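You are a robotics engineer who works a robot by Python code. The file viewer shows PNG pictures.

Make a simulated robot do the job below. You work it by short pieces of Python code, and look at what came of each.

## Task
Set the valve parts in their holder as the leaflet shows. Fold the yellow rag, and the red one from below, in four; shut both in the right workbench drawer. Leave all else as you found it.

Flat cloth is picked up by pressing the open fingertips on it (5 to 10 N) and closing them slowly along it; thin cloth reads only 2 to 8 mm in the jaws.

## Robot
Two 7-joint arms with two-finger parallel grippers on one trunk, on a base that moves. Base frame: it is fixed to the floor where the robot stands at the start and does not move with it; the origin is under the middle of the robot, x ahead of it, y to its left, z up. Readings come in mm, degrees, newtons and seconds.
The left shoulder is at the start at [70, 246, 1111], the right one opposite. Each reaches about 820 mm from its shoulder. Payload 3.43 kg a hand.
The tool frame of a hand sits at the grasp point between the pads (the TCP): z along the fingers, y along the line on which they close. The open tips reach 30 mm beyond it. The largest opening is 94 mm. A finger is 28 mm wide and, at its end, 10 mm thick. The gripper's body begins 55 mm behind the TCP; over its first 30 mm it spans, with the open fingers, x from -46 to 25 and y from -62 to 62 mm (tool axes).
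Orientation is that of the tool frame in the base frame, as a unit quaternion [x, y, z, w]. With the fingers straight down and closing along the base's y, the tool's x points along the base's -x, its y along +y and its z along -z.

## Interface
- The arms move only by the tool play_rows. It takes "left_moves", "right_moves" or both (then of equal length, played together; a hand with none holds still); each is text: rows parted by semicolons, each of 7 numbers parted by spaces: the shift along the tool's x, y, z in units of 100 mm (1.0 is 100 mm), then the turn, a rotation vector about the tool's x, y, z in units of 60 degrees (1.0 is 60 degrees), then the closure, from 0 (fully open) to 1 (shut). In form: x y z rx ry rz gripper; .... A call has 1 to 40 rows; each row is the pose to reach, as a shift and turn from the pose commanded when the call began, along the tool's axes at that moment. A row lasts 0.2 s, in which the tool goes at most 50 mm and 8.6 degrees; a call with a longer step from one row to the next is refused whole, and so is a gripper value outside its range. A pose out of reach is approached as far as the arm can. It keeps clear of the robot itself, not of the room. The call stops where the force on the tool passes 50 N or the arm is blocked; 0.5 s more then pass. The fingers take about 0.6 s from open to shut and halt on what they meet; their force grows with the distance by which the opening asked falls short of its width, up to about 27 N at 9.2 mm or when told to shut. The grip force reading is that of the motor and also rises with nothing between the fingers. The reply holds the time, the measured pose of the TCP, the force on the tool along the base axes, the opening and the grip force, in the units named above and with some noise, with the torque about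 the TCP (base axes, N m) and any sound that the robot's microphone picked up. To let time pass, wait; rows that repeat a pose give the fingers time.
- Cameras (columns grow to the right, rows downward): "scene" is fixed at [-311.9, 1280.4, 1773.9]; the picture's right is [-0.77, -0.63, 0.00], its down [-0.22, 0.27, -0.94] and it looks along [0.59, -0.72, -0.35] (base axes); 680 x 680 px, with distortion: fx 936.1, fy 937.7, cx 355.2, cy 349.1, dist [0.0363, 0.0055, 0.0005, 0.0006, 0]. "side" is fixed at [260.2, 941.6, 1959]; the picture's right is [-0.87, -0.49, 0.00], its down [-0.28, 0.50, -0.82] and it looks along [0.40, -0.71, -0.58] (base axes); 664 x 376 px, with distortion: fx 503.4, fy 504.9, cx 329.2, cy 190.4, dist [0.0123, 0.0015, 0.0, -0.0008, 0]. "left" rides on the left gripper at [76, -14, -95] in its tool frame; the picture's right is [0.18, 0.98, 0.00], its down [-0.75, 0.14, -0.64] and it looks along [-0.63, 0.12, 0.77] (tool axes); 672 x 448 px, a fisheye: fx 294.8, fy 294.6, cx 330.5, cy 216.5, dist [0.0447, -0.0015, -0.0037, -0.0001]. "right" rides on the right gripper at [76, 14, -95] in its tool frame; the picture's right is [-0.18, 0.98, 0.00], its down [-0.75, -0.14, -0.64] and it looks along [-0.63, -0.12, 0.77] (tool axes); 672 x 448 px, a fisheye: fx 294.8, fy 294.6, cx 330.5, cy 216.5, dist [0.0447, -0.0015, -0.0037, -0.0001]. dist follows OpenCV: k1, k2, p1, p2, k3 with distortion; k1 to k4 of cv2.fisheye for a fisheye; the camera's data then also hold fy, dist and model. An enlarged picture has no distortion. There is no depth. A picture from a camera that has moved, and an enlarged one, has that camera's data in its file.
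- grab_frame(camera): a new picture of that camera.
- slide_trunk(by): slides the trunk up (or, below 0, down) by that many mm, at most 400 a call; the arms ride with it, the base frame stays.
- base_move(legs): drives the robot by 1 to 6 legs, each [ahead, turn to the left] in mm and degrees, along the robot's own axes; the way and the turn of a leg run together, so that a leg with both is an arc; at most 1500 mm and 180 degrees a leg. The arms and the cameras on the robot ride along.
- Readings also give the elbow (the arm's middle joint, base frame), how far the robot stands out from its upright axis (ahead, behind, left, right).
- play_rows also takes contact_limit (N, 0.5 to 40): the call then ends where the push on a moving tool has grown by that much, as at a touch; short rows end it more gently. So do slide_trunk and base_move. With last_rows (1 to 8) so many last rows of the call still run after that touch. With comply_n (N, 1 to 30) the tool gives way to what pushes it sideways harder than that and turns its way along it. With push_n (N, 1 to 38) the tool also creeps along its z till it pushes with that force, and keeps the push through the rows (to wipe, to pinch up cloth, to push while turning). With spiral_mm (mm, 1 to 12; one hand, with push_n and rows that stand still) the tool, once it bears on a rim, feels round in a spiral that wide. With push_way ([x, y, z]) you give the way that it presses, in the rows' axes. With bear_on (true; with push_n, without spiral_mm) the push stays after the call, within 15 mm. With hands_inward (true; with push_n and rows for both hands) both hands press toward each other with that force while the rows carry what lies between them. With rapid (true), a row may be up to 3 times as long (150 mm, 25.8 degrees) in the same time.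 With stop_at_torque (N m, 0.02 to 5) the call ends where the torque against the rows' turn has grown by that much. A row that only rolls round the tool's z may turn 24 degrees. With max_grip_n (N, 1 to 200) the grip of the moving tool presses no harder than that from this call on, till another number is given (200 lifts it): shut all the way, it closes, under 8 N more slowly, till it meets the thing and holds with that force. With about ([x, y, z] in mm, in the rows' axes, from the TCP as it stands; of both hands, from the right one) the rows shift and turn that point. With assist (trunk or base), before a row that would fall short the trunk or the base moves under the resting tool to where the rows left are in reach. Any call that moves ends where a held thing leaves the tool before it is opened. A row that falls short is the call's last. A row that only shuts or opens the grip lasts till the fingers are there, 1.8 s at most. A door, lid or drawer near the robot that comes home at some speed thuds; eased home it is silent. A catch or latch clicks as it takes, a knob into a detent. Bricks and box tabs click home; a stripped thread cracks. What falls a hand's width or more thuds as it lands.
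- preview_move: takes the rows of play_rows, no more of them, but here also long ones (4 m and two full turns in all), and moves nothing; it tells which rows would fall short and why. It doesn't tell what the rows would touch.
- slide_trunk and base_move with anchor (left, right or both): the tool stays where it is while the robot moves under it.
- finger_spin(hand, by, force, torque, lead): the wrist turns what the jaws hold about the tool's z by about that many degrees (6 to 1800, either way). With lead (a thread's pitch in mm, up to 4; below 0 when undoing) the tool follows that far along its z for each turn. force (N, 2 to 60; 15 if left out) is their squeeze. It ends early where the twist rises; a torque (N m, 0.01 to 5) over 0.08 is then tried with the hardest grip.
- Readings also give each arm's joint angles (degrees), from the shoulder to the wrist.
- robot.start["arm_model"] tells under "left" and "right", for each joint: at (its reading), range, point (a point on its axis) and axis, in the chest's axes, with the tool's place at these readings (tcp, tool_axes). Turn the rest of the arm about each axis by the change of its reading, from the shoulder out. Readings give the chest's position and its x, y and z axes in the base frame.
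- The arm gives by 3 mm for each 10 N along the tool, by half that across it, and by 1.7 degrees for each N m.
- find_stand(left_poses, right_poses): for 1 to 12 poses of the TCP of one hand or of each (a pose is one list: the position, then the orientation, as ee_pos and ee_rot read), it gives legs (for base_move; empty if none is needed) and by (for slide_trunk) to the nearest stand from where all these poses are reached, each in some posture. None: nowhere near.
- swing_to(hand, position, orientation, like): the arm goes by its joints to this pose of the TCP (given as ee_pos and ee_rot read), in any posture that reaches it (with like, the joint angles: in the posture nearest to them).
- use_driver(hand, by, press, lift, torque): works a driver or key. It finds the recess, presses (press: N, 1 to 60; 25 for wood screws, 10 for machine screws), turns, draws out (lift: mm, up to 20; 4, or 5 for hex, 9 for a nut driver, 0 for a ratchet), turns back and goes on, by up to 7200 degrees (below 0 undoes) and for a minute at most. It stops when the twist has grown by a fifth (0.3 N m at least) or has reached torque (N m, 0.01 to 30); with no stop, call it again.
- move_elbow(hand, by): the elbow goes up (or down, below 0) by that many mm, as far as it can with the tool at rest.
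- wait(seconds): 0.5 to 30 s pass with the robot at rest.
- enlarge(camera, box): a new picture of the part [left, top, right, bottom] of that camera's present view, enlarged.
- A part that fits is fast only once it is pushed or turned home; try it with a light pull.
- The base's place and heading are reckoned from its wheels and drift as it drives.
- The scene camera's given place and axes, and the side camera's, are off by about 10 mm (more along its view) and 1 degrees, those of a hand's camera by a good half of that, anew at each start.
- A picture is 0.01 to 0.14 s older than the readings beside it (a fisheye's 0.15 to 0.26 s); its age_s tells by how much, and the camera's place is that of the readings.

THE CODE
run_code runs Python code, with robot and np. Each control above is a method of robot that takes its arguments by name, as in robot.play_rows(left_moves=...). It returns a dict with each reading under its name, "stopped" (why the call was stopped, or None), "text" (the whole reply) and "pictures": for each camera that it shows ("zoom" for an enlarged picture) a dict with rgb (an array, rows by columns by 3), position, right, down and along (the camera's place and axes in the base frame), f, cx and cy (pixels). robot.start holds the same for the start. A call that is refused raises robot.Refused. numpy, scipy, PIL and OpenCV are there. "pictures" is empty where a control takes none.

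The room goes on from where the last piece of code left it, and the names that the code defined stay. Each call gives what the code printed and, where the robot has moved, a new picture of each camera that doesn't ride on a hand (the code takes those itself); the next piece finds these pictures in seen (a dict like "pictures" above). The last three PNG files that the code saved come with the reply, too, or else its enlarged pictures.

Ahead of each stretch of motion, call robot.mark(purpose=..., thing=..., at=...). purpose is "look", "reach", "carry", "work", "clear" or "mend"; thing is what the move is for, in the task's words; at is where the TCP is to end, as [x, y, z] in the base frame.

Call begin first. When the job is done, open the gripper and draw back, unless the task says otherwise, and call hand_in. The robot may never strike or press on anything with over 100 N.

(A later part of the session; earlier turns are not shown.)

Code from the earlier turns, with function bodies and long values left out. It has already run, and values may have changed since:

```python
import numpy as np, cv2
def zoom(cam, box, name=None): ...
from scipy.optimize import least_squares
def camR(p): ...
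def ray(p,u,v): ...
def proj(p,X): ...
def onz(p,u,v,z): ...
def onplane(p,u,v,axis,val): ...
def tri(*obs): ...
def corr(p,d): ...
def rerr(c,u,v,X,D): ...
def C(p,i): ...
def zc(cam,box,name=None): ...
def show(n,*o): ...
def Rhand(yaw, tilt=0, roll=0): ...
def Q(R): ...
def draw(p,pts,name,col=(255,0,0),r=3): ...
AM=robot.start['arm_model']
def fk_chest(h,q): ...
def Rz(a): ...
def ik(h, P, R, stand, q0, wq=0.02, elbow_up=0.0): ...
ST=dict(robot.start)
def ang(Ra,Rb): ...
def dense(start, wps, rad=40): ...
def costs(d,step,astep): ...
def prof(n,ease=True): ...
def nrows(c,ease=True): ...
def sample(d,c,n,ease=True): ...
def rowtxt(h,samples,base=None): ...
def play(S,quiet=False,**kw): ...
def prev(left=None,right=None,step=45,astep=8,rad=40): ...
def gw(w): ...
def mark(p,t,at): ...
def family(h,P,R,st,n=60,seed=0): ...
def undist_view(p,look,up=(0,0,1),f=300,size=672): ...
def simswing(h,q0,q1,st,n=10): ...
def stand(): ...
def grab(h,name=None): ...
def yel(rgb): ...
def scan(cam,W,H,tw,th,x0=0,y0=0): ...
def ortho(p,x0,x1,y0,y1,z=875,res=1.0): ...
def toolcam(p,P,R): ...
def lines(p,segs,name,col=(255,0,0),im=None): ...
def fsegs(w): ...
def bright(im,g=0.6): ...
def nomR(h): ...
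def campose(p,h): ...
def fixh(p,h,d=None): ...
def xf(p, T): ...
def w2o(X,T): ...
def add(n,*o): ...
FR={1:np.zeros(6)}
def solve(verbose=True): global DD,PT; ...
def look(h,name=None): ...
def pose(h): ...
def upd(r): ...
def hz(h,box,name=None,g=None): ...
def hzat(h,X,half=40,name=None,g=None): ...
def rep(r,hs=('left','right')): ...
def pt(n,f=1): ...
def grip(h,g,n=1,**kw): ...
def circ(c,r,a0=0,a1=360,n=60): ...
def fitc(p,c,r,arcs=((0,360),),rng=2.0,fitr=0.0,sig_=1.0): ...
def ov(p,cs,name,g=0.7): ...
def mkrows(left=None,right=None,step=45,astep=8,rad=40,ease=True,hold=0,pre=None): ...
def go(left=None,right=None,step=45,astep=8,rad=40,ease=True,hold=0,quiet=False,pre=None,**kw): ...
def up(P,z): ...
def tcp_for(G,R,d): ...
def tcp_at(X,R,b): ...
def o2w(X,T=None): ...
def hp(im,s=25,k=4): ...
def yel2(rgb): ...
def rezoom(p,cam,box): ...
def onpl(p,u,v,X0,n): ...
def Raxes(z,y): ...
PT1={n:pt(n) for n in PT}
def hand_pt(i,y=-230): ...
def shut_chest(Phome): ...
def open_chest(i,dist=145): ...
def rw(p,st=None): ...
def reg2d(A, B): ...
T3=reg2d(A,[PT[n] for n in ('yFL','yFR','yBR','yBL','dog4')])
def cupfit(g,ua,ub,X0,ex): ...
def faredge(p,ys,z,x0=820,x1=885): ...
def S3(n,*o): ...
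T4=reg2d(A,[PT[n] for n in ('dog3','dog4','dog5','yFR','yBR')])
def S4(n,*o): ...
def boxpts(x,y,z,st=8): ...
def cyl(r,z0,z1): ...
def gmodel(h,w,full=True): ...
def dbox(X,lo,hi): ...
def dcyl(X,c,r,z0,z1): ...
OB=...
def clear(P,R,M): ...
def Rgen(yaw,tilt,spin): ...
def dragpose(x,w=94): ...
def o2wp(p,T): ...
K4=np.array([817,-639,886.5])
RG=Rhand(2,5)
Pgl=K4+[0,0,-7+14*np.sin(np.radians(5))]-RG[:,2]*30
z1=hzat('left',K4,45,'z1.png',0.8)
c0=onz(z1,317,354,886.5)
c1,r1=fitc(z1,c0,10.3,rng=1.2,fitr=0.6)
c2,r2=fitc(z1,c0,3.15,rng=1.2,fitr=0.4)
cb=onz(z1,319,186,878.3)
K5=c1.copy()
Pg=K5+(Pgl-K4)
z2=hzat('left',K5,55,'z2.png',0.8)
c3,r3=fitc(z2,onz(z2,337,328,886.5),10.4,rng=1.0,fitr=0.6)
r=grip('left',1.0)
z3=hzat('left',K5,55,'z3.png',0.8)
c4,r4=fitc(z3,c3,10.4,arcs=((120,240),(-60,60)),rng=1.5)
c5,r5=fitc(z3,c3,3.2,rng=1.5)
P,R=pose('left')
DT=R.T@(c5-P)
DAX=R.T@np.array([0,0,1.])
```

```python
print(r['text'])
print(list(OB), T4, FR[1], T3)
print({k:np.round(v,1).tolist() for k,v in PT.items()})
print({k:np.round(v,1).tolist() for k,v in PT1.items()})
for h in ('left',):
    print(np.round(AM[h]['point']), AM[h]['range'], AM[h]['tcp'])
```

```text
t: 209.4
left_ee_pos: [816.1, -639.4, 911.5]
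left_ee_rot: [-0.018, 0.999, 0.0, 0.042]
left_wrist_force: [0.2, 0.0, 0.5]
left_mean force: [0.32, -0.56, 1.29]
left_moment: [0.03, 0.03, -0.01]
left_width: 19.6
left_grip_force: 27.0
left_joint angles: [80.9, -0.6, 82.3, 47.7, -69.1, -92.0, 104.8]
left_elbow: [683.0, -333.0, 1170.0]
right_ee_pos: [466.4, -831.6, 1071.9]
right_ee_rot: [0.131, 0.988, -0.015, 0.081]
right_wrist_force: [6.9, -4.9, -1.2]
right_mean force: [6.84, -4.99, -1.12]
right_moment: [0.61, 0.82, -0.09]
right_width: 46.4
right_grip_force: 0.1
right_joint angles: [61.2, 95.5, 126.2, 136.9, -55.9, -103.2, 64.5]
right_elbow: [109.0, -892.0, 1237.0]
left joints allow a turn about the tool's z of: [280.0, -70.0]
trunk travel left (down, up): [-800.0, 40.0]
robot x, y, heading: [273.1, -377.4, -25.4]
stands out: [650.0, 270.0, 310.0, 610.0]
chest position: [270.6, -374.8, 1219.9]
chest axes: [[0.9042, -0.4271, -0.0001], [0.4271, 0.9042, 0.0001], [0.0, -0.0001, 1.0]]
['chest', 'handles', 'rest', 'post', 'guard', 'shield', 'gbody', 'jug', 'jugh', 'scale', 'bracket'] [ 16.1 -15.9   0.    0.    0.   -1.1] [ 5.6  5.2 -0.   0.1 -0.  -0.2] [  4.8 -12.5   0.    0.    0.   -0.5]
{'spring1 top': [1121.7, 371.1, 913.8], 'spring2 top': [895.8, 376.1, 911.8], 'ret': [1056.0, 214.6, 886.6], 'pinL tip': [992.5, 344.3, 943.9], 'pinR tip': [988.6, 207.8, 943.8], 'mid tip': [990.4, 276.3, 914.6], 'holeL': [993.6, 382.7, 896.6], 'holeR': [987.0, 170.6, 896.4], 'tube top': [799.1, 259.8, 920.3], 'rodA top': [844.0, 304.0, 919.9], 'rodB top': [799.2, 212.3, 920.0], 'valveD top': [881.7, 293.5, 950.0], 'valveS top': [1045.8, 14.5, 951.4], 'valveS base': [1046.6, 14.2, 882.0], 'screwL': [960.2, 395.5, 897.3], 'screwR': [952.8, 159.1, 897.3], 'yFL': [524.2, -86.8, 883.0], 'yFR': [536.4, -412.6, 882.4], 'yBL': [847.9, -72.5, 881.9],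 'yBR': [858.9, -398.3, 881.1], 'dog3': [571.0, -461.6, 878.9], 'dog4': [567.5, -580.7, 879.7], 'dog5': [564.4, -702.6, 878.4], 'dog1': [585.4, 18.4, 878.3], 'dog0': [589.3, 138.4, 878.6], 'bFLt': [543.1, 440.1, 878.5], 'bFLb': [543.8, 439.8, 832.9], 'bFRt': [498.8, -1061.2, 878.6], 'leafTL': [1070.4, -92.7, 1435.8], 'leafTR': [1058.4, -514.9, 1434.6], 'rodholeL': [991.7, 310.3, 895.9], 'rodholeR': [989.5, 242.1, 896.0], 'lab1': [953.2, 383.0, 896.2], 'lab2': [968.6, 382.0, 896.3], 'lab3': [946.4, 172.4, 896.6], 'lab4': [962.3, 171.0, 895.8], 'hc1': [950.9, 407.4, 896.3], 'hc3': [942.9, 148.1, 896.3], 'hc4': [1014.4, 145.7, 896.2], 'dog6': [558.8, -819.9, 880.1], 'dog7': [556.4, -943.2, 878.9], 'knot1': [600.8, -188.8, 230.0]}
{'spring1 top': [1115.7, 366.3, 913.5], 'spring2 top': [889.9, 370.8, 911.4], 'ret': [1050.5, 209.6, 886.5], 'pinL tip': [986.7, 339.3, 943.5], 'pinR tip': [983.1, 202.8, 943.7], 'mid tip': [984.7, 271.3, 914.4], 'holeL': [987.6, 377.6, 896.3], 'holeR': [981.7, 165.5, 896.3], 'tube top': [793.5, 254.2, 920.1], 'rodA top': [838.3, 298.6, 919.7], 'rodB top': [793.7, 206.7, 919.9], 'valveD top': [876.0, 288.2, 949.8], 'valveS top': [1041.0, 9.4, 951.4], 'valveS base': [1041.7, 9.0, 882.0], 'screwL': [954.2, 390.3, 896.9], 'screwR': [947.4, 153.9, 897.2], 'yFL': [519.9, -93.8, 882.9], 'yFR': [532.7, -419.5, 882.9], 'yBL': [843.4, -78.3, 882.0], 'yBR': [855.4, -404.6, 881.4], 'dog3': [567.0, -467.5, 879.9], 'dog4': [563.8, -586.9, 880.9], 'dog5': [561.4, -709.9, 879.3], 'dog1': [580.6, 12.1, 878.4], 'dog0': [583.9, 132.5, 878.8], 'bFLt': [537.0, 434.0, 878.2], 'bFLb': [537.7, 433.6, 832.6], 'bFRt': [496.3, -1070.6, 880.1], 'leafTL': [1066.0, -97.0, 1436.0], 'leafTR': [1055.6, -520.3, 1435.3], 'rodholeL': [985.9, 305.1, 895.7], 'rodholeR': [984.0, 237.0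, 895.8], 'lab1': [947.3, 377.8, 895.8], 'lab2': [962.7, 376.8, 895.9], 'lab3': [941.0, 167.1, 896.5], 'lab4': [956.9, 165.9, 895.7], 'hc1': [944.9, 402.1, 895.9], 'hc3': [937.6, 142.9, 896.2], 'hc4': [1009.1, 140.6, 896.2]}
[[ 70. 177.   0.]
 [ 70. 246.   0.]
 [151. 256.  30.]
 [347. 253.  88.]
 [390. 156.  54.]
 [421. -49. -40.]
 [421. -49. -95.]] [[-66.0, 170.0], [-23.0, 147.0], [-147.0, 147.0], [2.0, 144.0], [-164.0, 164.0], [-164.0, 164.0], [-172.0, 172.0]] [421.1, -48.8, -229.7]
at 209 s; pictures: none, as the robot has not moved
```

```python
def sdbox(X,lo,hi):
    lo=np.array(lo,float);hi=np.array(hi,float); d=np.maximum(lo-X,X-hi); return np.linalg.norm(np.maximum(d,0),axis=1)+np.minimum(d.max(1),0)
def sdcyl(X,c,r,z0,z1):
    d=np.stack([np.hypot(X[:,0]-c[0],X[:,1]-c[1])-r,np.maximum(z0-X[:,2],X[:,2]-z1)],1); return np.linalg.norm(np.maximum(d,0),axis=1)+np.minimum(d.max(1),0)
def bfr(X):  # start frame -> bench-aligned frame (origin at the front edge, y=0)
    a=np.radians(-1.7); Y=np.array(X,float)-[530,0,0]; return np.stack([Y[:,0]*np.cos(a)+Y[:,1]*np.sin(a),-Y[:,0]*np.sin(a)+Y[:,1]*np.cos(a),Y[:,2]],1)
OW={'bottle':lambda X:np.minimum(sdcyl(X,(668,79),55,878,1060),sdcyl(X,(662,92),48,1060,1152)),
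    'vise':lambda X:sdbox(X,(458,230,878),(685,400,1008)),
    'toolchest':lambda X:np.minimum(sdbox(X,(885,-545,878),(1135,-65,1182)),sdbox(X,(852,-520,935),(900,-95,1165))),
    'leaflet':lambda X:sdbox(X,(905,-520,1180),(1080,-85,1440)),
    'jug':lambda X:np.minimum(sdcyl(X,(663,-538),68,878,1022),sdcyl(X,(735,-500),20,900,1010)),
    'grinder':lambda X:sdbox(X,(890,-1000,878),(1130,-630,1180)),
    'scale':lambda X:sdbox(X,(560,-935,878),(800,-728,915)),
    'wall':lambda X:1165-X[:,0]}
def armpts(h,q,st):
    Rb=Rz(st[2]); o=np.array([st[0],st[1],st[3]]); p,R,pts,_=fk_chest(h,q); pts=pts@Rb.T+o
    X=[];r=[]
    for a,b,rr in ((1,2,75),(2,3,62),(3,4,58),(4,5,52),(5,6,55)):
        for s in np.linspace(0,1,6): X.append(pts[a]*(1-s)+pts[b]*s); r.append(rr)
    return np.array(X),np.array(r),Rb@p+o,Rb@R
GM={}
def armclear(h,q,st,T,w=30,obs=None):
    obs=obs or OW
    X,r,P,R=armpts(h,q,st)
    if (h,w) not in GM: GM[(h,w)]=np.vstack(gmodel(h,w))
    H=GM[(h,w)]@R.T+P
    Xw=o2w(X,T); Hw=o2w(H,T)
    d={k:min((f(Xw)-r).min(),f(Hw).min()) for k,f in obs.items()}
    k=min(d,key=d.get); return round(float(d[k])),k
def simrows(h,rows,st,q,T,w=30,every=2,obs=None,pr=True):
    out=[]
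    for i,(P,R,g) in enumerate(rows):
        q,e,pts=ik(h,P,R,st,q)
        c=armclear(h,q,st,T,w,obs); out.append(c[0])
        if pr and (i%every==0 or i==len(rows)-1): print(i,np.round(P).tolist(),'e',round(e,1),'elb',np.round(pts[3]).tolist(),'q',np.round(q).astype(int).tolist(),c)
    return q,min(out)
def drive(st,legs,n=8):
    out=[]; x,y,a,z=st
    for d,t in legs:
        for i in range(n*4):
            a+=t/(n*4)/2; x+=d/(n*4)*np.cos(np.radians(a)); y+=d/(n*4)*np.sin(np.radians(a)); a+=t/(n*4)/2
            if i%4==3: out.append((x,y,a,z))
    return out
st=stand(); q0=np.array(ST['left_joint angles'])
P,R=pose('left')
Pc=rw((500,90,1190)); Rc=Rhand(st[2]+10,5)
wl=[(up(P,990),RG,1.0,30),(Pc,Rc,1.0,45)]
S=mkrows(left=wl,rad=70)
q1,m=simrows('left',S['left'],st,q0,T4)
V4=np.r_[w2o([302,200,0],T4)[:2],-57+1.0]; print(V4)
def f(p):
    e=drive(st,[(p[0],p[1]),(p[2],p[3])])[-1]; return [e[0]-V4[0],e[1]-V4[1],(e[2]-V4[2])*5,(p[0]+130)*0.05]
s=least_squares(f,[-130,-80,-480,50]); print(s.x)
legs=[(s.x[0],s.x[1]),(s.x[2],s.x[3])]
for e in drive(st,legs): print(np.round(e),armclear('left',q1,e,T4),armclear('right',np.array(ST['right_joint angles']),e,T4),'col',np.round(rw((-200,0,0),e)))
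```

```text
0 [815.0, -640.0, 923.0] e 0.0 elb [685.0, -332.0, 1176.0] q [82, 0, 83, 49, -68, -93, 106] (26, 'grinder')
2 [814.0, -637.0, 975.0] e 0.0 elb [694.0, -320.0, 1202.0] q [87, 3, 84, 54, -63, -99, 110] (27, 'grinder')
4 [802.0, -608.0, 1039.0] e 0.0 elb [713.0, -279.0, 1237.0] q [94, 12, 86, 69, -57, -106, 114] (42, 'toolchest')
6 [782.0, -559.0, 1111.0] e 0.0 elb [721.0, -225.0, 1276.0] q [102, 22, 88, 84, -47, -113, 116] (19, 'toolchest')
8 [765.0, -517.0, 1176.0] e 0.0 elb [716.0, -183.0, 1308.0] q [109, 30, 90, 92, -37, -120, 115] (63, 'toolchest')
9 [761.0, -507.0, 1190.0] e 0.0 elb [714.0, -175.0, 1315.0] q [111, 31, 90, 94, -34, -121, 115] (66, 'toolchest')
[286.7 204.  -56. ]
[-130.  -107.8 -507.9   77. ]
[ 257. -366.  -39. 1220.] (102, 'leaflet') (235, 'scale') col [ 101. -241.    0.]
[ 245. -355.  -52. 1220.] (108, 'leaflet') (347, 'scale') col [ 123. -197.    0.]
[ 237. -341.  -66. 1220.] (136, 'leaflet') (458, 'scale') col [ 155. -158.    0.]
[ 232. -325.  -79. 1220.] (171, 'jug') (553, 'jug') col [ 195. -129.    0.]
[ 231. -309.  -93. 1220.] (168, 'jug') (586, 'jug') col [ 240. -109.    0.]
[ 234. -293. -106. 1220.] (178, 'jug') (610, 'jug') col [ 289. -101.    0.]
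[ 240. -278. -120. 1220.] (195, 'jug') (599, 'vise') col [ 339. -104.    0.]
[ 250. -265. -133. 1220.] (217, 'jug') (533, 'vise') col [ 386. -119.    0.]
[ 289. -215. -123. 1220.] (185, 'jug') (511, 'vise') col [399. -48.   0.]
[ 319. -160. -114. 1220.] (176, 'jug') (488, 'vise') col [400.  23.   0.]
[ 340. -100. -104. 1220.] (196, 'toolchest') (465, 'vise') col [389.  94.   0.]
[ 350.  -37.  -95. 1220.] (125, 'bottle') (442, 'vise') col [366. 162.   0.]
[ 350.   26.  -85. 1220.] (34, 'bottle') (421, 'vise') col [332. 226.   0.]
[ 339.   89.  -75. 1220.] (-6, 'bottle') (402, 'vise') col [288. 282.   0.]
[ 318.  149.  -66. 1220.] (11, 'bottle') (385, 'vise') col [235. 331.   0.]
[ 287.  204.  -56. 1220.] (68, 'bottle') (372, 'vise') col [175. 370.   0.]
at 209 s; pictures: none, as the robot has not moved
```

```python
def f(p):
    e=drive(st,[(-70,p[0]),(p[1],0),(-30,p[2])])[-1]; return [e[0]-V4[0],e[1]-V4[1],(e[2]-V4[2])*5]
s=least_squares(f,[-70,-480,40]); print(s.x)
legs=[(-70,s.x[0]),(s.x[1],0),(-30,s.x[2])]
for zc_ in (1220,1245):
    st2=(*st[:3],zc_)
    for e in drive(st2,legs,n=5): print(np.round(e),armclear('left',q1,e,T4),armclear('right',np.array(ST['right_joint angles']),e,T4)[0],'col',np.round(rw((-200,0,0),e)))
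# approach at V
stV=(*V4,1220)
RV5=Rhand(-92+1,5)
pin4=w2o(PT['pinL tip'],T4)
for Rr,nm in ((RV5,'-91'),(Rhand(-60,5),'-60'),(Rhand(-45,5),'-45')):
    q,e,pts=ik('left',pin4+[0,0,45],Rr,stV,q1); print(nm,np.round(q),e,np.round(pts[3]),armclear('left',q,stV,T4))
```

```text
[ -71.1 -496.    40.4]
[ 259. -367.  -40. 1220.] (99, 'leaflet') 239 col [ 104. -240.    0.]
[ 249. -357.  -54. 1220.] (105, 'leaflet') 355 col [ 131. -196.    0.]
[ 242. -345.  -68. 1220.] (137, 'leaflet') 469 col [ 167. -160.    0.]
[ 239. -331.  -82. 1220.] (165, 'jug') 553 col [ 212. -133.    0.]
[ 239. -318.  -96. 1220.] (165, 'jug') 584 col [ 261. -119.    0.]
[ 250. -219.  -96. 1220.] (183, 'jug') 603 col [272. -20.   0.]
[ 261. -120.  -96. 1220.] (218, 'jug') 552 col [283.  78.   0.]
[ 272.  -22.  -96. 1220.] (150, 'bottle') 486 col [294. 177.   0.]
[ 283.   77.  -96. 1220.] (72, 'bottle') 430 col [305. 276.   0.]
[ 294.  175.  -96. 1220.] (24, 'bottle') 390 col [316. 374.   0.]
[ 294.  181.  -88. 1220.] (13, 'bottle') 390 col [288. 381.   0.]
[ 293.  187.  -80. 1220.] (12, 'bottle') 388 col [259. 384.   0.]
[ 292.  193.  -72. 1220.] (19, 'bottle') 385 col [231. 384.   0.]
[ 290.  199.  -64. 1220.] (35, 'bottle') 379 col [202. 379.   0.]
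[ 287.  204.  -56. 1220.] (68, 'bottle') 372 col [175. 370.   0.]
[ 259. -367.  -40. 1245.] (99, 'leaflet') 253 col [ 104. -240.    0.]
[ 249. -357.  -54. 1245.] (105, 'leaflet') 365 col [ 131. -196.    0.]
[ 242. -345.  -68. 1245.] (137, 'leaflet') 481 col [ 167. -160.    0.]
[ 239. -331.  -82. 1245.] (188, 'jug') 561 col [ 212. -133.    0.]
[ 239. -318.  -96. 1245.] (188, 'jug') 592 col [ 261. -119.    0.]
[ 250. -219.  -96. 1245.] (205, 'jug') 610 col [272. -20.   0.]
[ 261. -120.  -96. 1245.] (242, 'jug') 561 col [283.  78.   0.]
[ 272.  -22.  -96. 1245.] (158, 'bottle') 496 col [294. 177.   0.]
[ 283.   77.  -96. 1245.] (85, 'bottle') 441 col [305. 276.   0.]
[ 294.  175.  -96. 1245.] (43, 'bottle') 402 col [316. 374.   0.]
[ 294.  181.  -88. 1245.] (35, 'bottle') 402 col [288. 381.   0.]
[ 293.  187.  -80. 1245.] (35, 'bottle') 400 col [259. 384.   0.]
[ 292.  193.  -72. 1245.] (43, 'bottle') 397 col [231. 384.   0.]
[ 290.  199.  -64. 1245.] (58, 'bottle') 391 col [202. 379.   0.]
[ 287.  204.  -56. 1245.] (85, 'bottle') 385 col [175. 370.   0.]
-91 [ 125.  126.   69.   98.  -63. -122.  -19.] 0.03390670476242904 [ 674.  518. 1126.] (88, 'vise')
-60 [ 118.  126.   72.  100.  -65. -114.   10.] 0.029845055770236887 [ 669.  528. 1143.] (98, 'wall')
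-45 [ 115.  126.   73.  101.  -66. -111.   24.] 0.027956734265442287 [ 667.  531. 1151.] (99, 'wall')
at 209 s; pictures: none, as the robot has not moved
```

```python
Pc=rw((480,70,1200)); Rc=Rhand(st[2]+10,5)
wl=[(up(P,985),RG,1.0,30),([775,-610,1085],Rhand(-6,5),1.0,45),(Pc,Rc,1.0,45)]
S=mkrows(left=wl,rad=60)
q1,m=simrows('left',S['left'],st,q0,T4)
print(robot.preview_move(left_moves=rowtxt('left',S['left']))['text'])
if m>20:
    mark('carry','valve parts: second yellow retainer',Pc)
    r=play(S)
    q1=np.array(ST['left_joint angles']); st=stand(); print(st)
    legs=[(-70,-94.0-st[2]),(-495,0),(-30,38)]
    for e in drive(st,legs,n=4): print(np.round(e),armclear('left',q1,e,T4))
    look('left','L.png')
```

```text
0 [815.0, -640.0, 922.0] e 0.0 elb [684.0, -332.0, 1175.0] q [82, 0, 83, 49, -68, -93, 106] (26, 'grinder')
2 [813.0, -639.0, 970.0] e 0.0 elb [693.0, -323.0, 1200.0] q [87, 2, 84, 53, -64, -99, 110] (28, 'grinder')
4 [796.0, -626.0, 1031.0] e 0.0 elb [705.0, -299.0, 1232.0] q [93, 7, 86, 65, -58, -105, 114] (51, 'grinder')
6 [769.0, -594.0, 1101.0] e 0.0 elb [715.0, -259.0, 1272.0] q [101, 15, 88, 79, -49, -112, 117] (46, 'toolchest')
8 [747.0, -546.0, 1164.0] e 0.0 elb [716.0, -210.0, 1306.0] q [108, 24, 89, 90, -39, -118, 119] (76, 'toolchest')
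10 [735.0, -517.0, 1200.0] e 0.0 elb [711.0, -183.0, 1325.0] q [113, 29, 90, 95, -32, -122, 119] (93, 'toolchest')
every row is in reach
t 212.1 stopped: None
  left [733.49, -516.72, 1199.44] z [0.086, -0.019, -0.996] w 19.6 gf 27.3 F [-0.6, 0.8, -2.2] M [-0.12, -0.12, -0.05] elb [711.0, -182.0, 1324.0] q [ 113.   29.   90.   96.  -32. -122.  119.]
  | left joints allow a turn about the tool's z of: [320.0, -120.0]
  chest [270.6, -374.6, 1219.7]
(270.6, -374.6, -25.2837667165514, 1219.7)
[ 256. -365.  -42. 1220.] (104, 'leaflet')
[ 245. -351.  -60. 1220.] (123, 'leaflet')
[ 239. -335.  -77. 1220.] (172, 'jug')
[ 237. -318.  -94. 1220.] (167, 'jug')
[ 246. -194.  -94. 1220.] (199, 'jug')
[ 255.  -71.  -94. 1220.] (188, 'bottle')
[ 263.   53.  -94. 1220.] (91, 'bottle')
[ 272.  176.  -94. 1220.] (36, 'bottle')
[ 272.  184.  -85. 1220.] (23, 'bottle')
[ 270.  191.  -75. 1220.] (23, 'bottle')
[ 268.  198.  -66. 1220.] (38, 'bottle')
[ 264.  205.  -56. 1220.] (75, 'bottle')
at 212 s; pictures: scene, side, L.png
```

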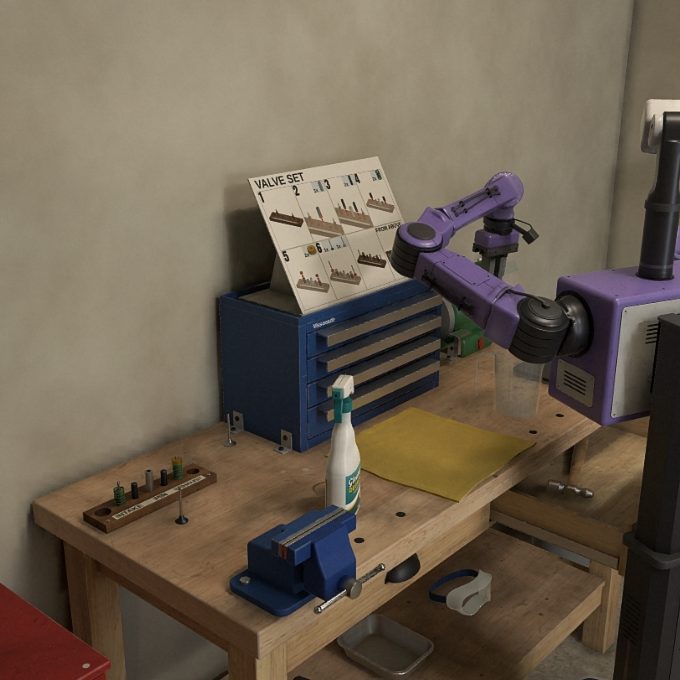

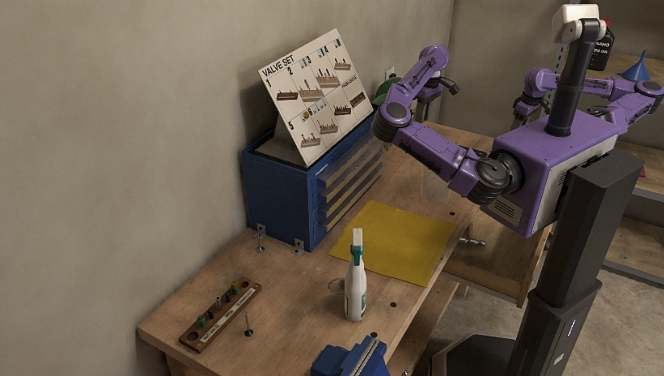

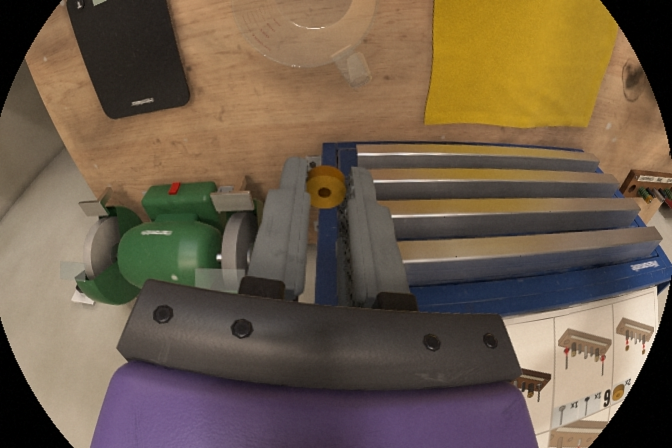

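```python
mark('carry','valve parts: second yellow retainer',pin4+[0,0,45])
r=upd(robot.base_move(legs=[[-70,-68.3],[-490,0]])); rep(r,('left',)); st=stand(); print(st)
q1=np.array(ST['left_joint angles'])
for e in drive(st,[(-30,-57-st[2])],n=6): print(np.round(e),armclear('left',q1,e,T4))
pL=look('left','L.png')
```

```text
t 218.7 stopped: None
  left [308.86, -327.26, 1198.99] z [0.011, -0.085, -0.996] w 19.6 gf 26.7 F [0.3, 1.1, -1.7] M [-0.21, 0.07, -0.04] elb [614.0, -186.0, 1325.0] q [ 113.   29.   90.   95.  -32. -122.  119.]
  chest [280.8, 158.2, 1219.7]
(280.8, 158.2, -94.90496442707114, 1219.7)
[ 281.  163.  -89. 1220.] (23, 'bottle')
[ 281.  168.  -82. 1220.] (17, 'bottle')
[ 280.  173.  -76. 1220.] (18, 'bottle')
[ 278.  178.  -70. 1220.] (23, 'bottle')
[ 276.  182.  -63. 1220.] (35, 'bottle')
[ 274.  187.  -57. 1220.] (57, 'bottle')
at 219 s; pictures: scene, side, L.png
```

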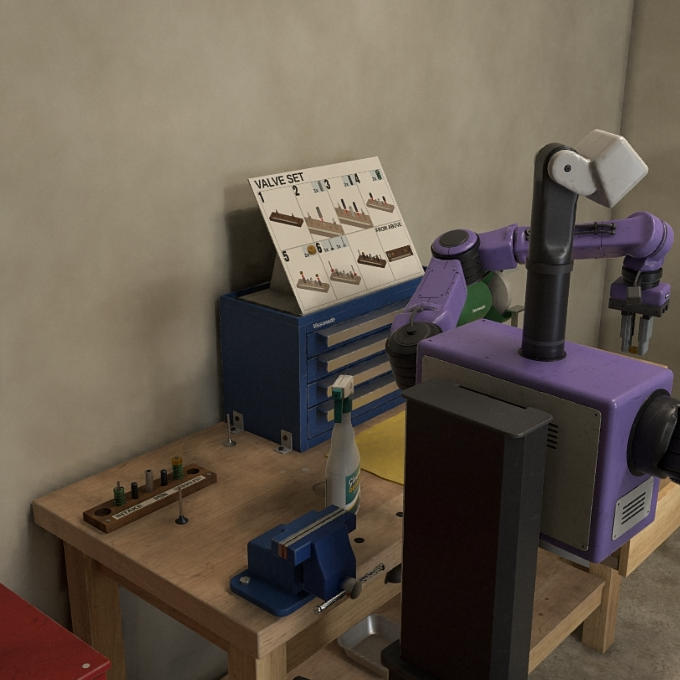

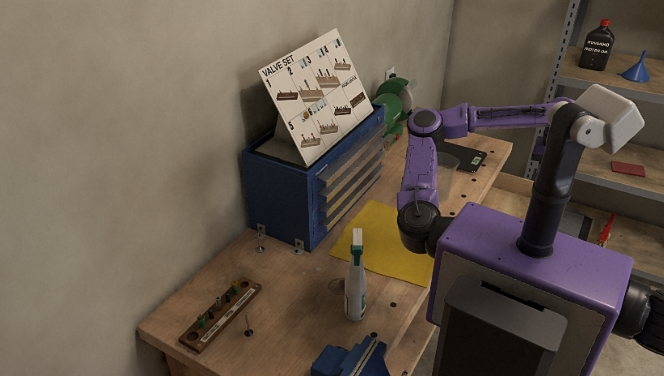

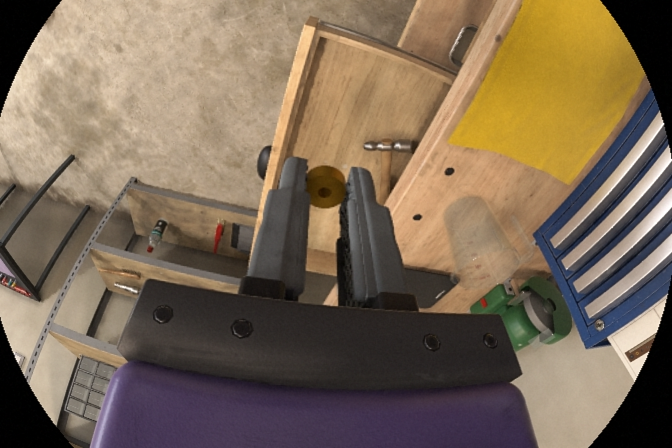

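```python
A=[onz(pL,450,171,878.5),onz(pL,417,217,878.5),onz(pL,451,144,882),onz(pL,571,183,881)]
B=[PT['dog3'],PT['dog4'],PT['yFR'],PT['yBR']]
print(np.round(o2w(np.array(A),T4)-np.array(B),1))
Tn=reg2d(A,B)
X,r_,P,R=armpts('left',q1,st)
zs=zc('side',[330,170,470,310],'zs.png')
sh=o2w(rw((70,246,1220)),T4); print(sh,proj(zs,sh))
zs2=zc('scene',[310,280,450,420],'zs2.png'); print(proj(zs2,sh))
```

```text
[[-0.5 -6.1 -0.4]
 [-4.1 -7.5 -1.2]
 [ 5.4 -4.  -0.4]
 [ 0.1 -1.1 -0.1]]
T [17.85, -11.96, -1.27] res [-0.7 -1.3 -4.7 -2.6  5.4  1.   0.   2.9]
[ 532.5   59.  1220. ] [377.9 143.9]
[516.4 361.3]
at 219 s; pictures: zs.png, zs2.png
```

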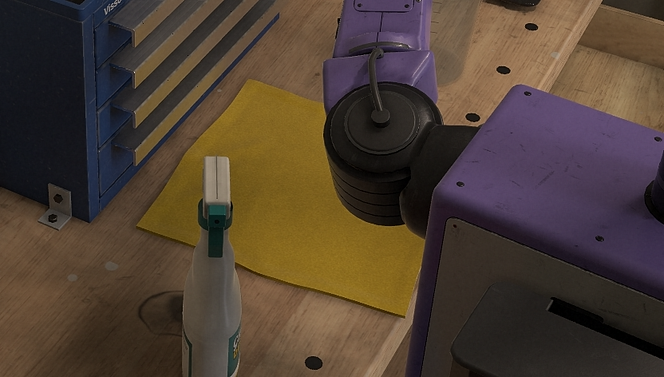

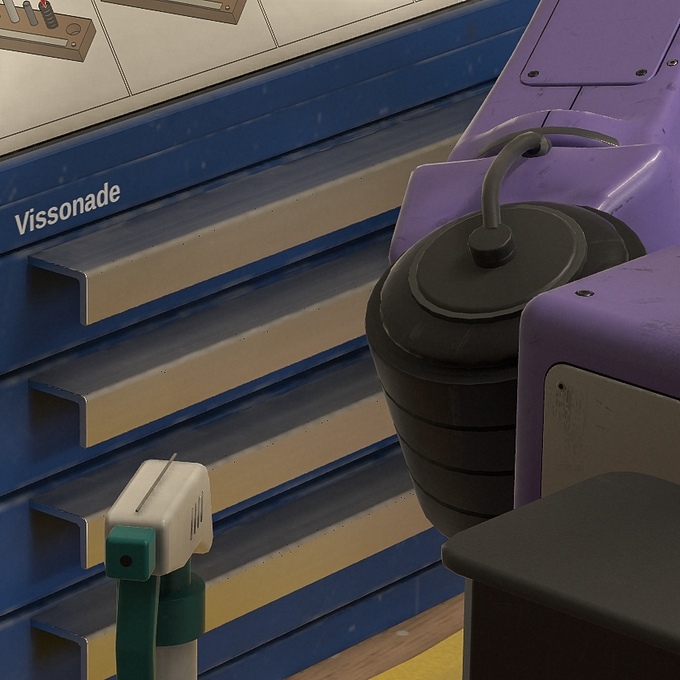

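```python
r=upd(robot.base_move(legs=[[-35,38.5]])); rep(r,('left',)); st=stand(); print(st)
pL=look('left','L.png')
q1=np.array(ST['left_joint angles'])
```

```text
t 221.1 stopped: None
  left [598.26, -167.35, 1199.14] z [0.064, -0.059, -0.996] w 19.6 gf 27.6 F [-0.1, 1.1, -1.2] M [-0.18, -0.02, -0.04] elb [749.0, 133.0, 1325.0] q [ 113.   29.   90.   96.  -32. -122.  119.]
  chest [271.7, 191.7, 1219.7]
(271.7, 191.7, -55.957142151041666, 1219.7)
at 221 s; pictures: scene, side, L.png
```

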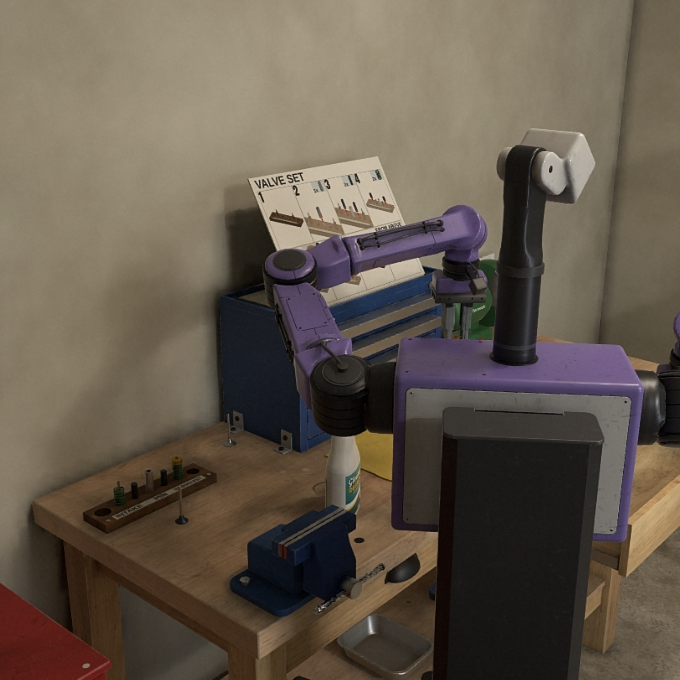

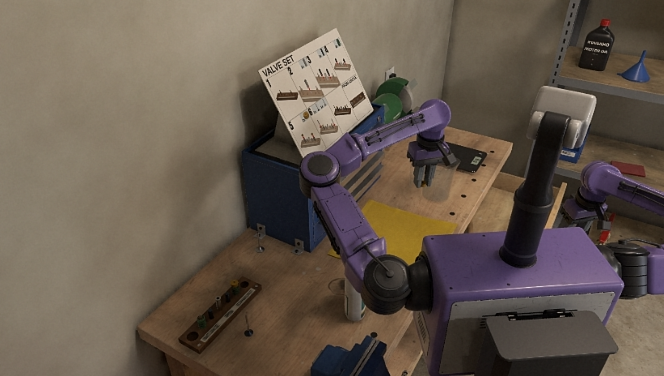

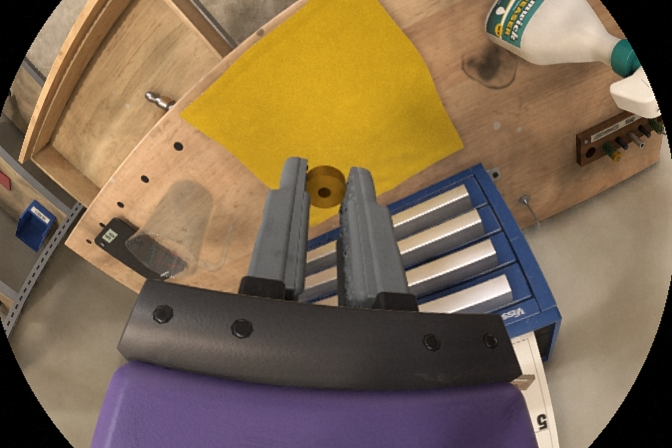

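```python
A=[onz(pL,178,146,878.5),onz(pL,145,178,878.5),onz(pL,180,112,882),onz(pL,464,147,882),onz(pL,590,152,896)]
B=[PT['dog3'],PT['dog4'],PT['yFR'],PT['yBL'],PT['holeR']]
T5=reg2d(A,B)
pin5=w2o(PT['pinL tip'],T5); print(pin5)
RV5=Rhand(-92+1.0,5)
def tcp_for(disc_top,R): return np.array(disc_top)-R@DT
Pa=tcp_for(pin5+[0,0,8+32],RV5); print(Pa)
P,R=pose('left')
wl=[([800,30,1190],Rhand(-62,5),1.0,45),(up(Pa,1080),RV5,1.0,45),(Pa,RV5,1.0,30)]
S=mkrows(left=wl,rad=90)
qq,m=simrows('left',S['left'],st,q1,T5)
print(robot.preview_move(left_moves=rowtxt('left',S['left']))['text'])
```

```text
T [4.11, -4.43, -0.25] res [ 1.2 -2.7  1.3 -1.1 -1.8  5.5  1.1  0.8 -1.9 -2.6]
[988.  349.2 943.9]
[ 988.   352.  1008.4]
0 [611.0, -155.0, 1199.0] e 0.0 elb [757.0, 145.0, 1321.0] q [113, 32, 90, 98, -32, -122, 118] (74, 'bottle')
2 [668.0, -99.0, 1196.0] e 0.0 elb [787.0, 211.0, 1303.0] q [112, 47, 92, 107, -31, -126, 110] (82, 'bottle')
4 [731.0, -37.0, 1193.0] e 0.0 elb [800.0, 286.0, 1278.0] q [111, 63, 94, 113, -29, -130, 99] (92, 'bottle')
6 [791.0, 28.0, 1185.0] e 0.0 elb [792.0, 355.0, 1253.0] q [109, 77, 96, 115, -28, -134, 84] (77, 'bottle')
8 [841.0, 100.0, 1166.0] e 0.0 elb [766.0, 418.0, 1229.0] q [108, 92, 95, 116, -30, -135, 65] (94, 'bottle')
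10 [884.0, 173.0, 1141.0] e 0.0 elb [733.0, 465.0, 1207.0] q [110, 104, 92, 114, -34, -135, 43] (117, 'bottle')
12 [927.0, 247.0, 1116.0] e 0.0 elb [706.0, 488.0, 1184.0] q [115, 112, 87, 108, -39, -137, 22] (117, 'bottle')
14 [968.0, 319.0, 1088.0] e 0.0 elb [695.0, 494.0, 1164.0] q [121, 116, 81, 96, -45, -138, 0] (111, 'vise')
16 [988.0, 352.0, 1043.0] e 0.0 elb [689.0, 492.0, 1143.0] q [128, 119, 74, 90, -55, -132, -14] (95, 'vise')
18 [988.0, 352.0, 1008.0] e 0.0 elb [683.0, 491.0, 1130.0] q [131, 121, 68, 90, -61, -126, -19] (84, 'vise')
every row is in reach
at 221 s; pictures: scene, side
```

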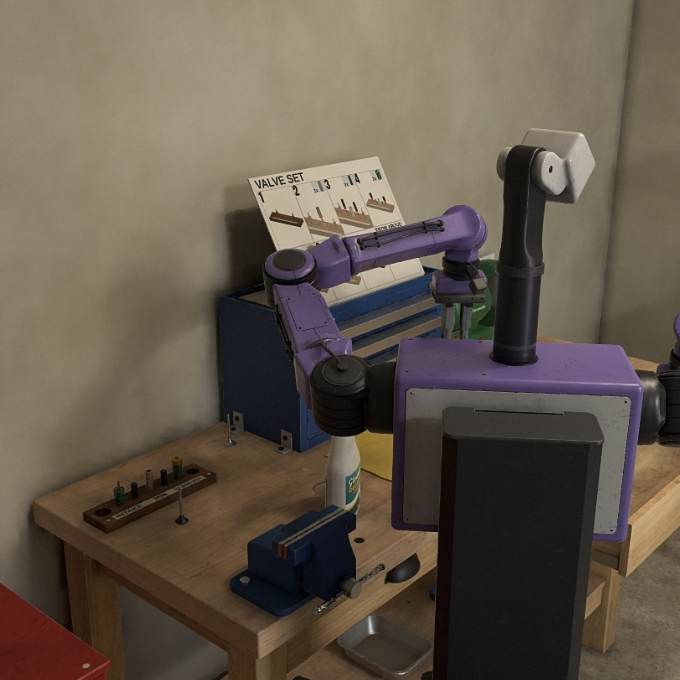

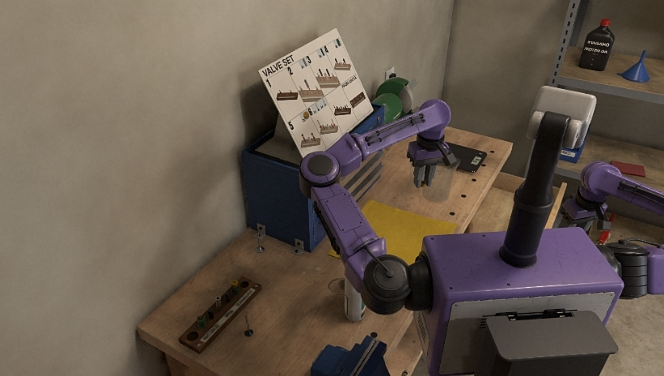

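```python
mark('carry','valve parts: second yellow retainer',Pa)
r=play(S)
pL=look('left','L.png')
za=hzat('left',pin5+[0,0,8],60,'z1.png',0.75)
zsc=zc('scene',[85,440,165,520],'z2.png')
```

```text
t 225.4 stopped: None
  left [987.89, 352.73, 1006.92] z [-0.002, -0.087, -0.996] w 19.6 gf 27.6 F [-1.4, 4.5, -3.5] M [-0.73, -0.21, -0.03] elb [683.0, 496.0, 1139.0] q [ 126.  120.   70.   90.  -60. -123.  -20.]
  | left joints allow a turn about the tool's z of: [170.0, -200.0]
  chest [272.5, 192.3, 1219.7]
at 225 s; pictures: scene, side, L.png, z1.png, z2.png
```

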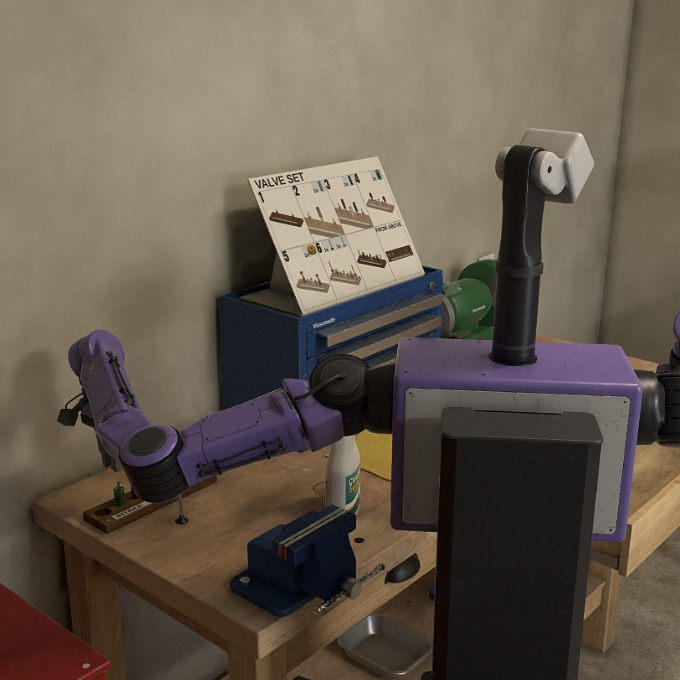

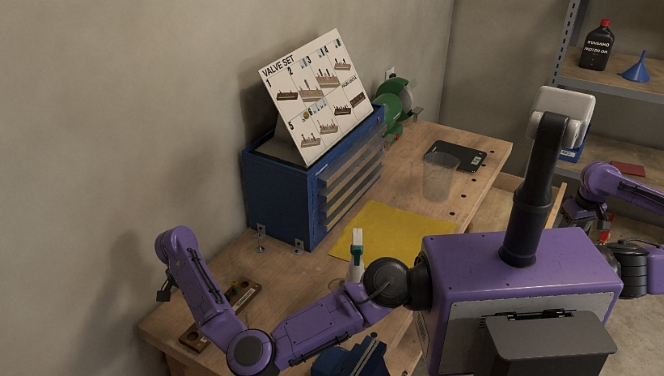

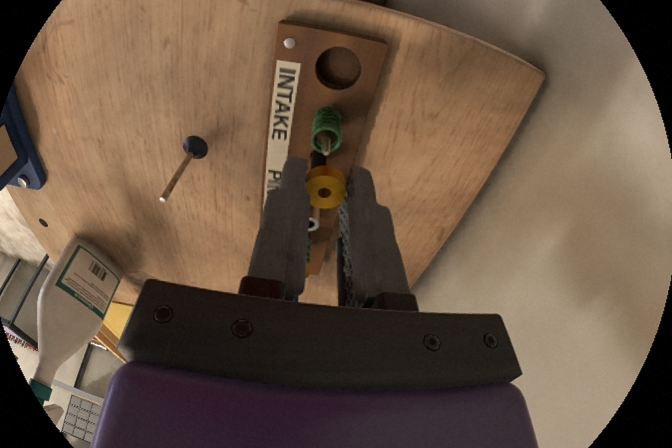

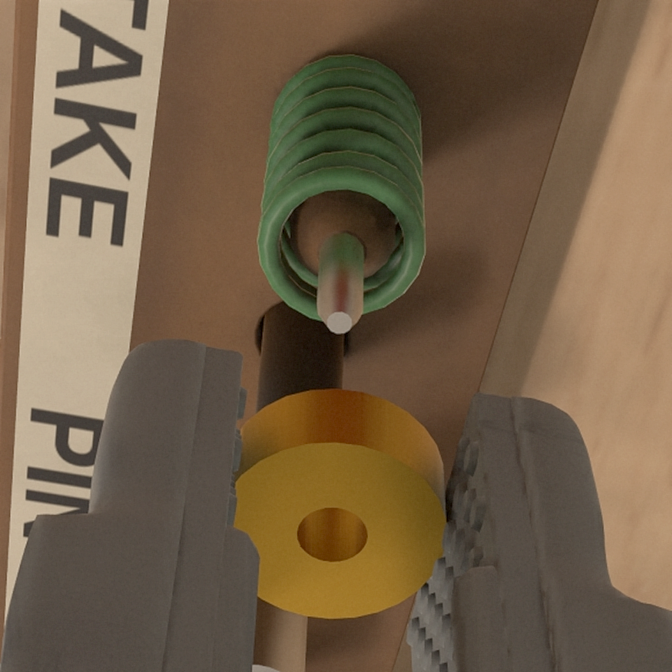

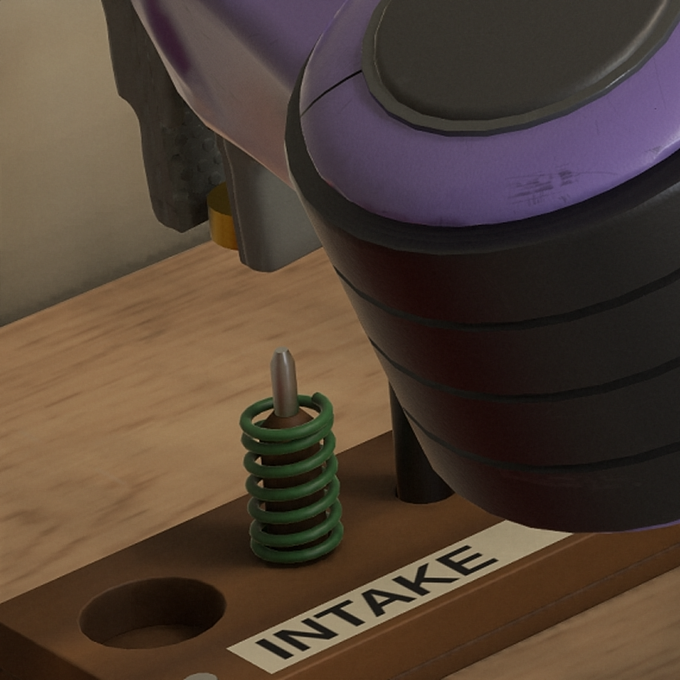

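```python
P,R=pose('left')
tip=onz(za,339.5,322,943.5); tip,rt=fitc(za,tip,1.4,rng=0.4,fitr=0.3); print('tip',np.round(tip,2),rt)
dc=P+R@DT; d1,_=fitc(za,dc,3.2,rng=1.2); print('disc',np.round(dc,2),np.round(d1,2))
zh=hzat('left',w2o(PT['holeL'],T5),45,'z1.png',0.7)
hL=onz(pL,338,68,896.2); hL,rh=fitc(zh,hL,15.5,rng=2,fitr=1.5); print('holeL',np.round(hL,2),rh, 'hole-tip',np.round(hL-tip,2),np.round(PT1['holeL']-PT1['pinL tip'],2))
ov(zh,[(hL,rh)],'z1.png')
zv=hzat('left',w2o(PT['valveD top'],T5)-[0,0,35],50,'z2.png',0.7)
```

```text
tip [988.2 347.5 943.5] 1.45
disc [987.9 349.9 982.4] [987.9 349.7 982.4]
holeL [989.  385.4 896.2] 15.2 hole-tip [  0.8  37.9 -47.3] [  0.9  38.3 -47.3]
at 225 s; pictures: z1.png, z2.png
```

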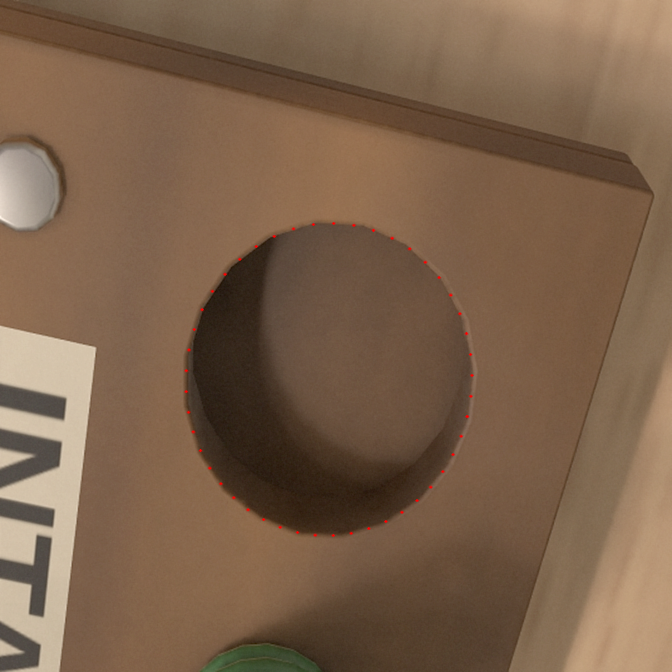

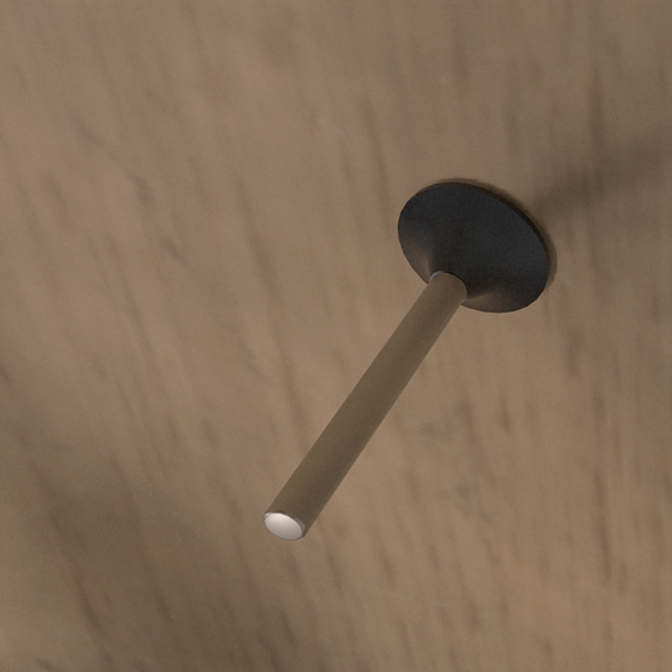

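```python
DT=R.T@(d1-P)
Pb=tcp_for([tip[0],tip[1],958],R); Pe=tcp_for([tip[0],tip[1],936.0],R)
mark('carry','valve parts: second yellow retainer',Pe)
r=go(left=[(Pb,R,1.0,12),(Pe,R,1.0,4)],rad=4,contact_limit=3.5)
P2,R2=pose('left'); print('disc top',P2+R2@DT)
za=hzat('left',P2+R2@DT,45,'z1.png',0.75)
zsc=zc('scene',[95,465,145,515],'z2.png')
```

```text
t 228.6 stopped: stopped in row 10 (left hand): the force on the tool changed by as much as was asked; the commanded pose now lies on the row's line, as far along as the tool got
  left [988.16, 350.3, 962.37] z [-0.002, -0.087, -0.996] w 19.5 gf 27.2 F [0.5, -0.2, 0.5] M [0.03, 0.02, -0.01] elb [680.0, 493.0, 1125.0] q [ 130.  122.   62.   89.  -67. -116.  -25.]
  | left joints allow a turn about the tool's z of: [160.0, -210.0]
  | stopped in row 10 (left hand): the force on the tool changed by as much as was asked; the commanded pose now lies on the row's line, as far along as the tool got
  chest [272.4, 192.2, 1219.7]
disc top [988.2 347.3 937.9]
at 229 s; pictures: scene, side, z1.png, z2.png
```

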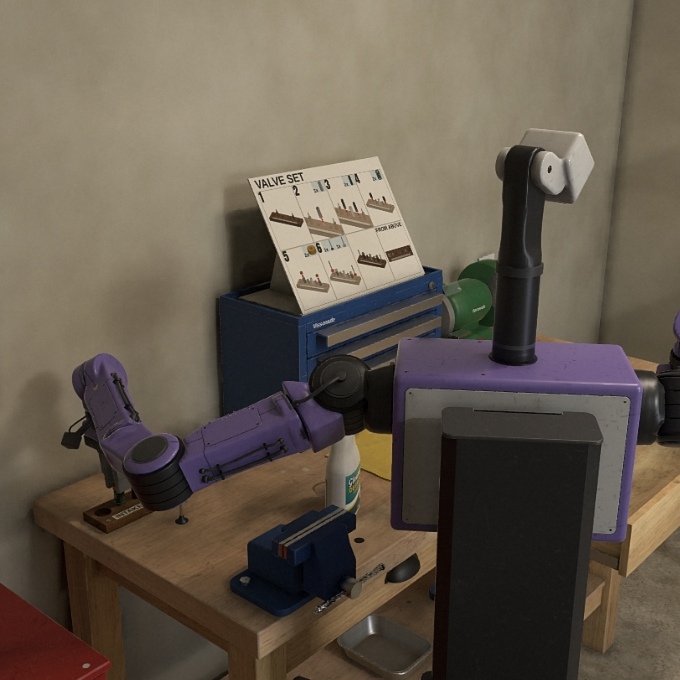

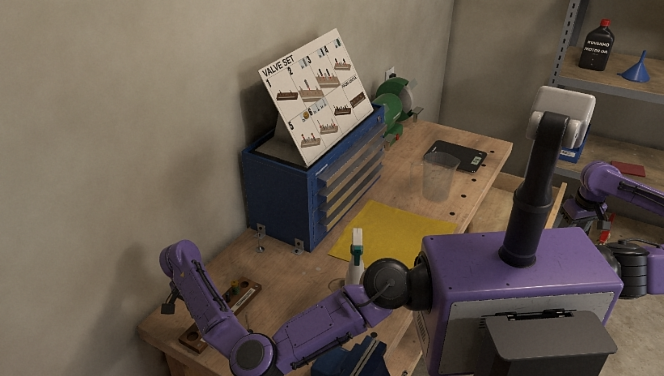

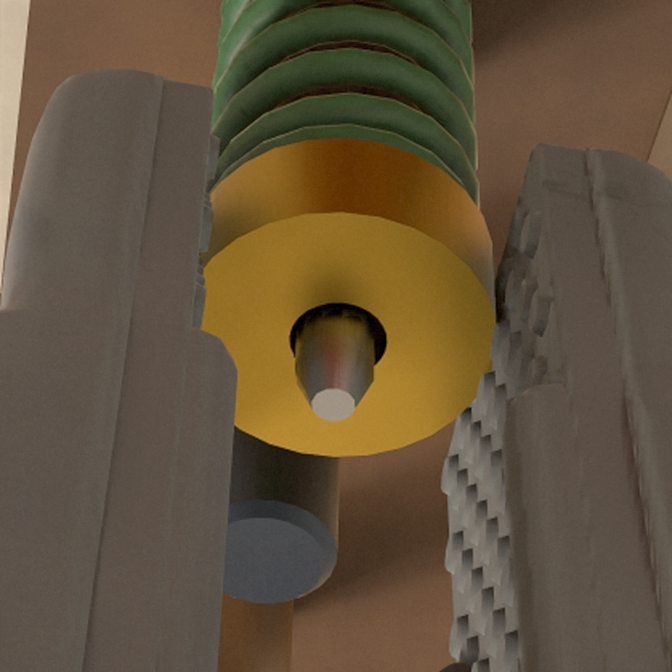

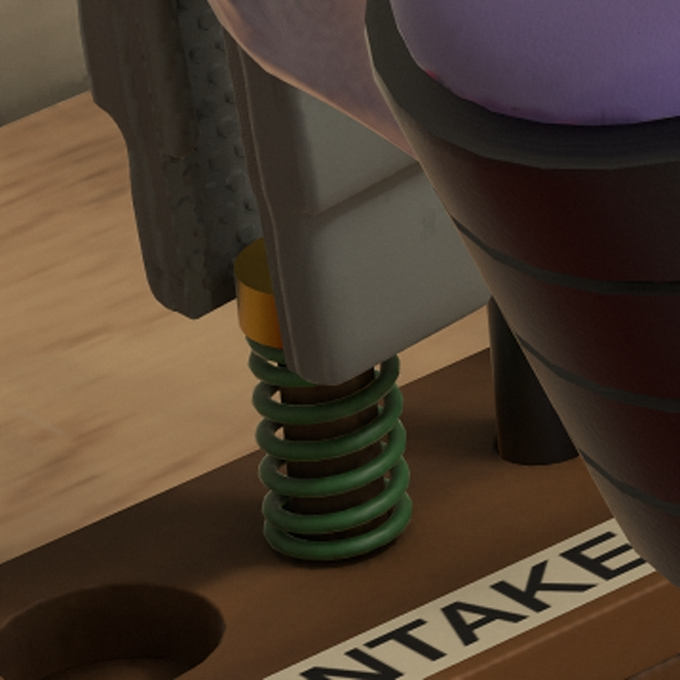

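```python
zv2=hzat('left',w2o(PT['valveD top'],T5)-[0,0,35],60,'z2.png',0.7)
vt=onz(zv,285,526,949.8); print(vt)
vh,rv=fitc(zv,[vt[0],vt[1],880.2],12,arcs=((-60,200),),rng=2,fitr=1.5); print(vh,rv)
ov(zv,[(vh,rv),(vt,2.7)],'z1.png')
T6=reg2d([tip,hL,vt],[PT['pinL tip'],PT['holeL'],PT['valveD top']])
```

```text
[878.9 296.3 949.8]
[878.7 296.  880.2] 11.9
T [3.26, -2.52, -0.39] res [-0.4 -0.  -0.4 -0.5  0.8  0.5]
at 229 s; pictures: z2.png, z1.png
```

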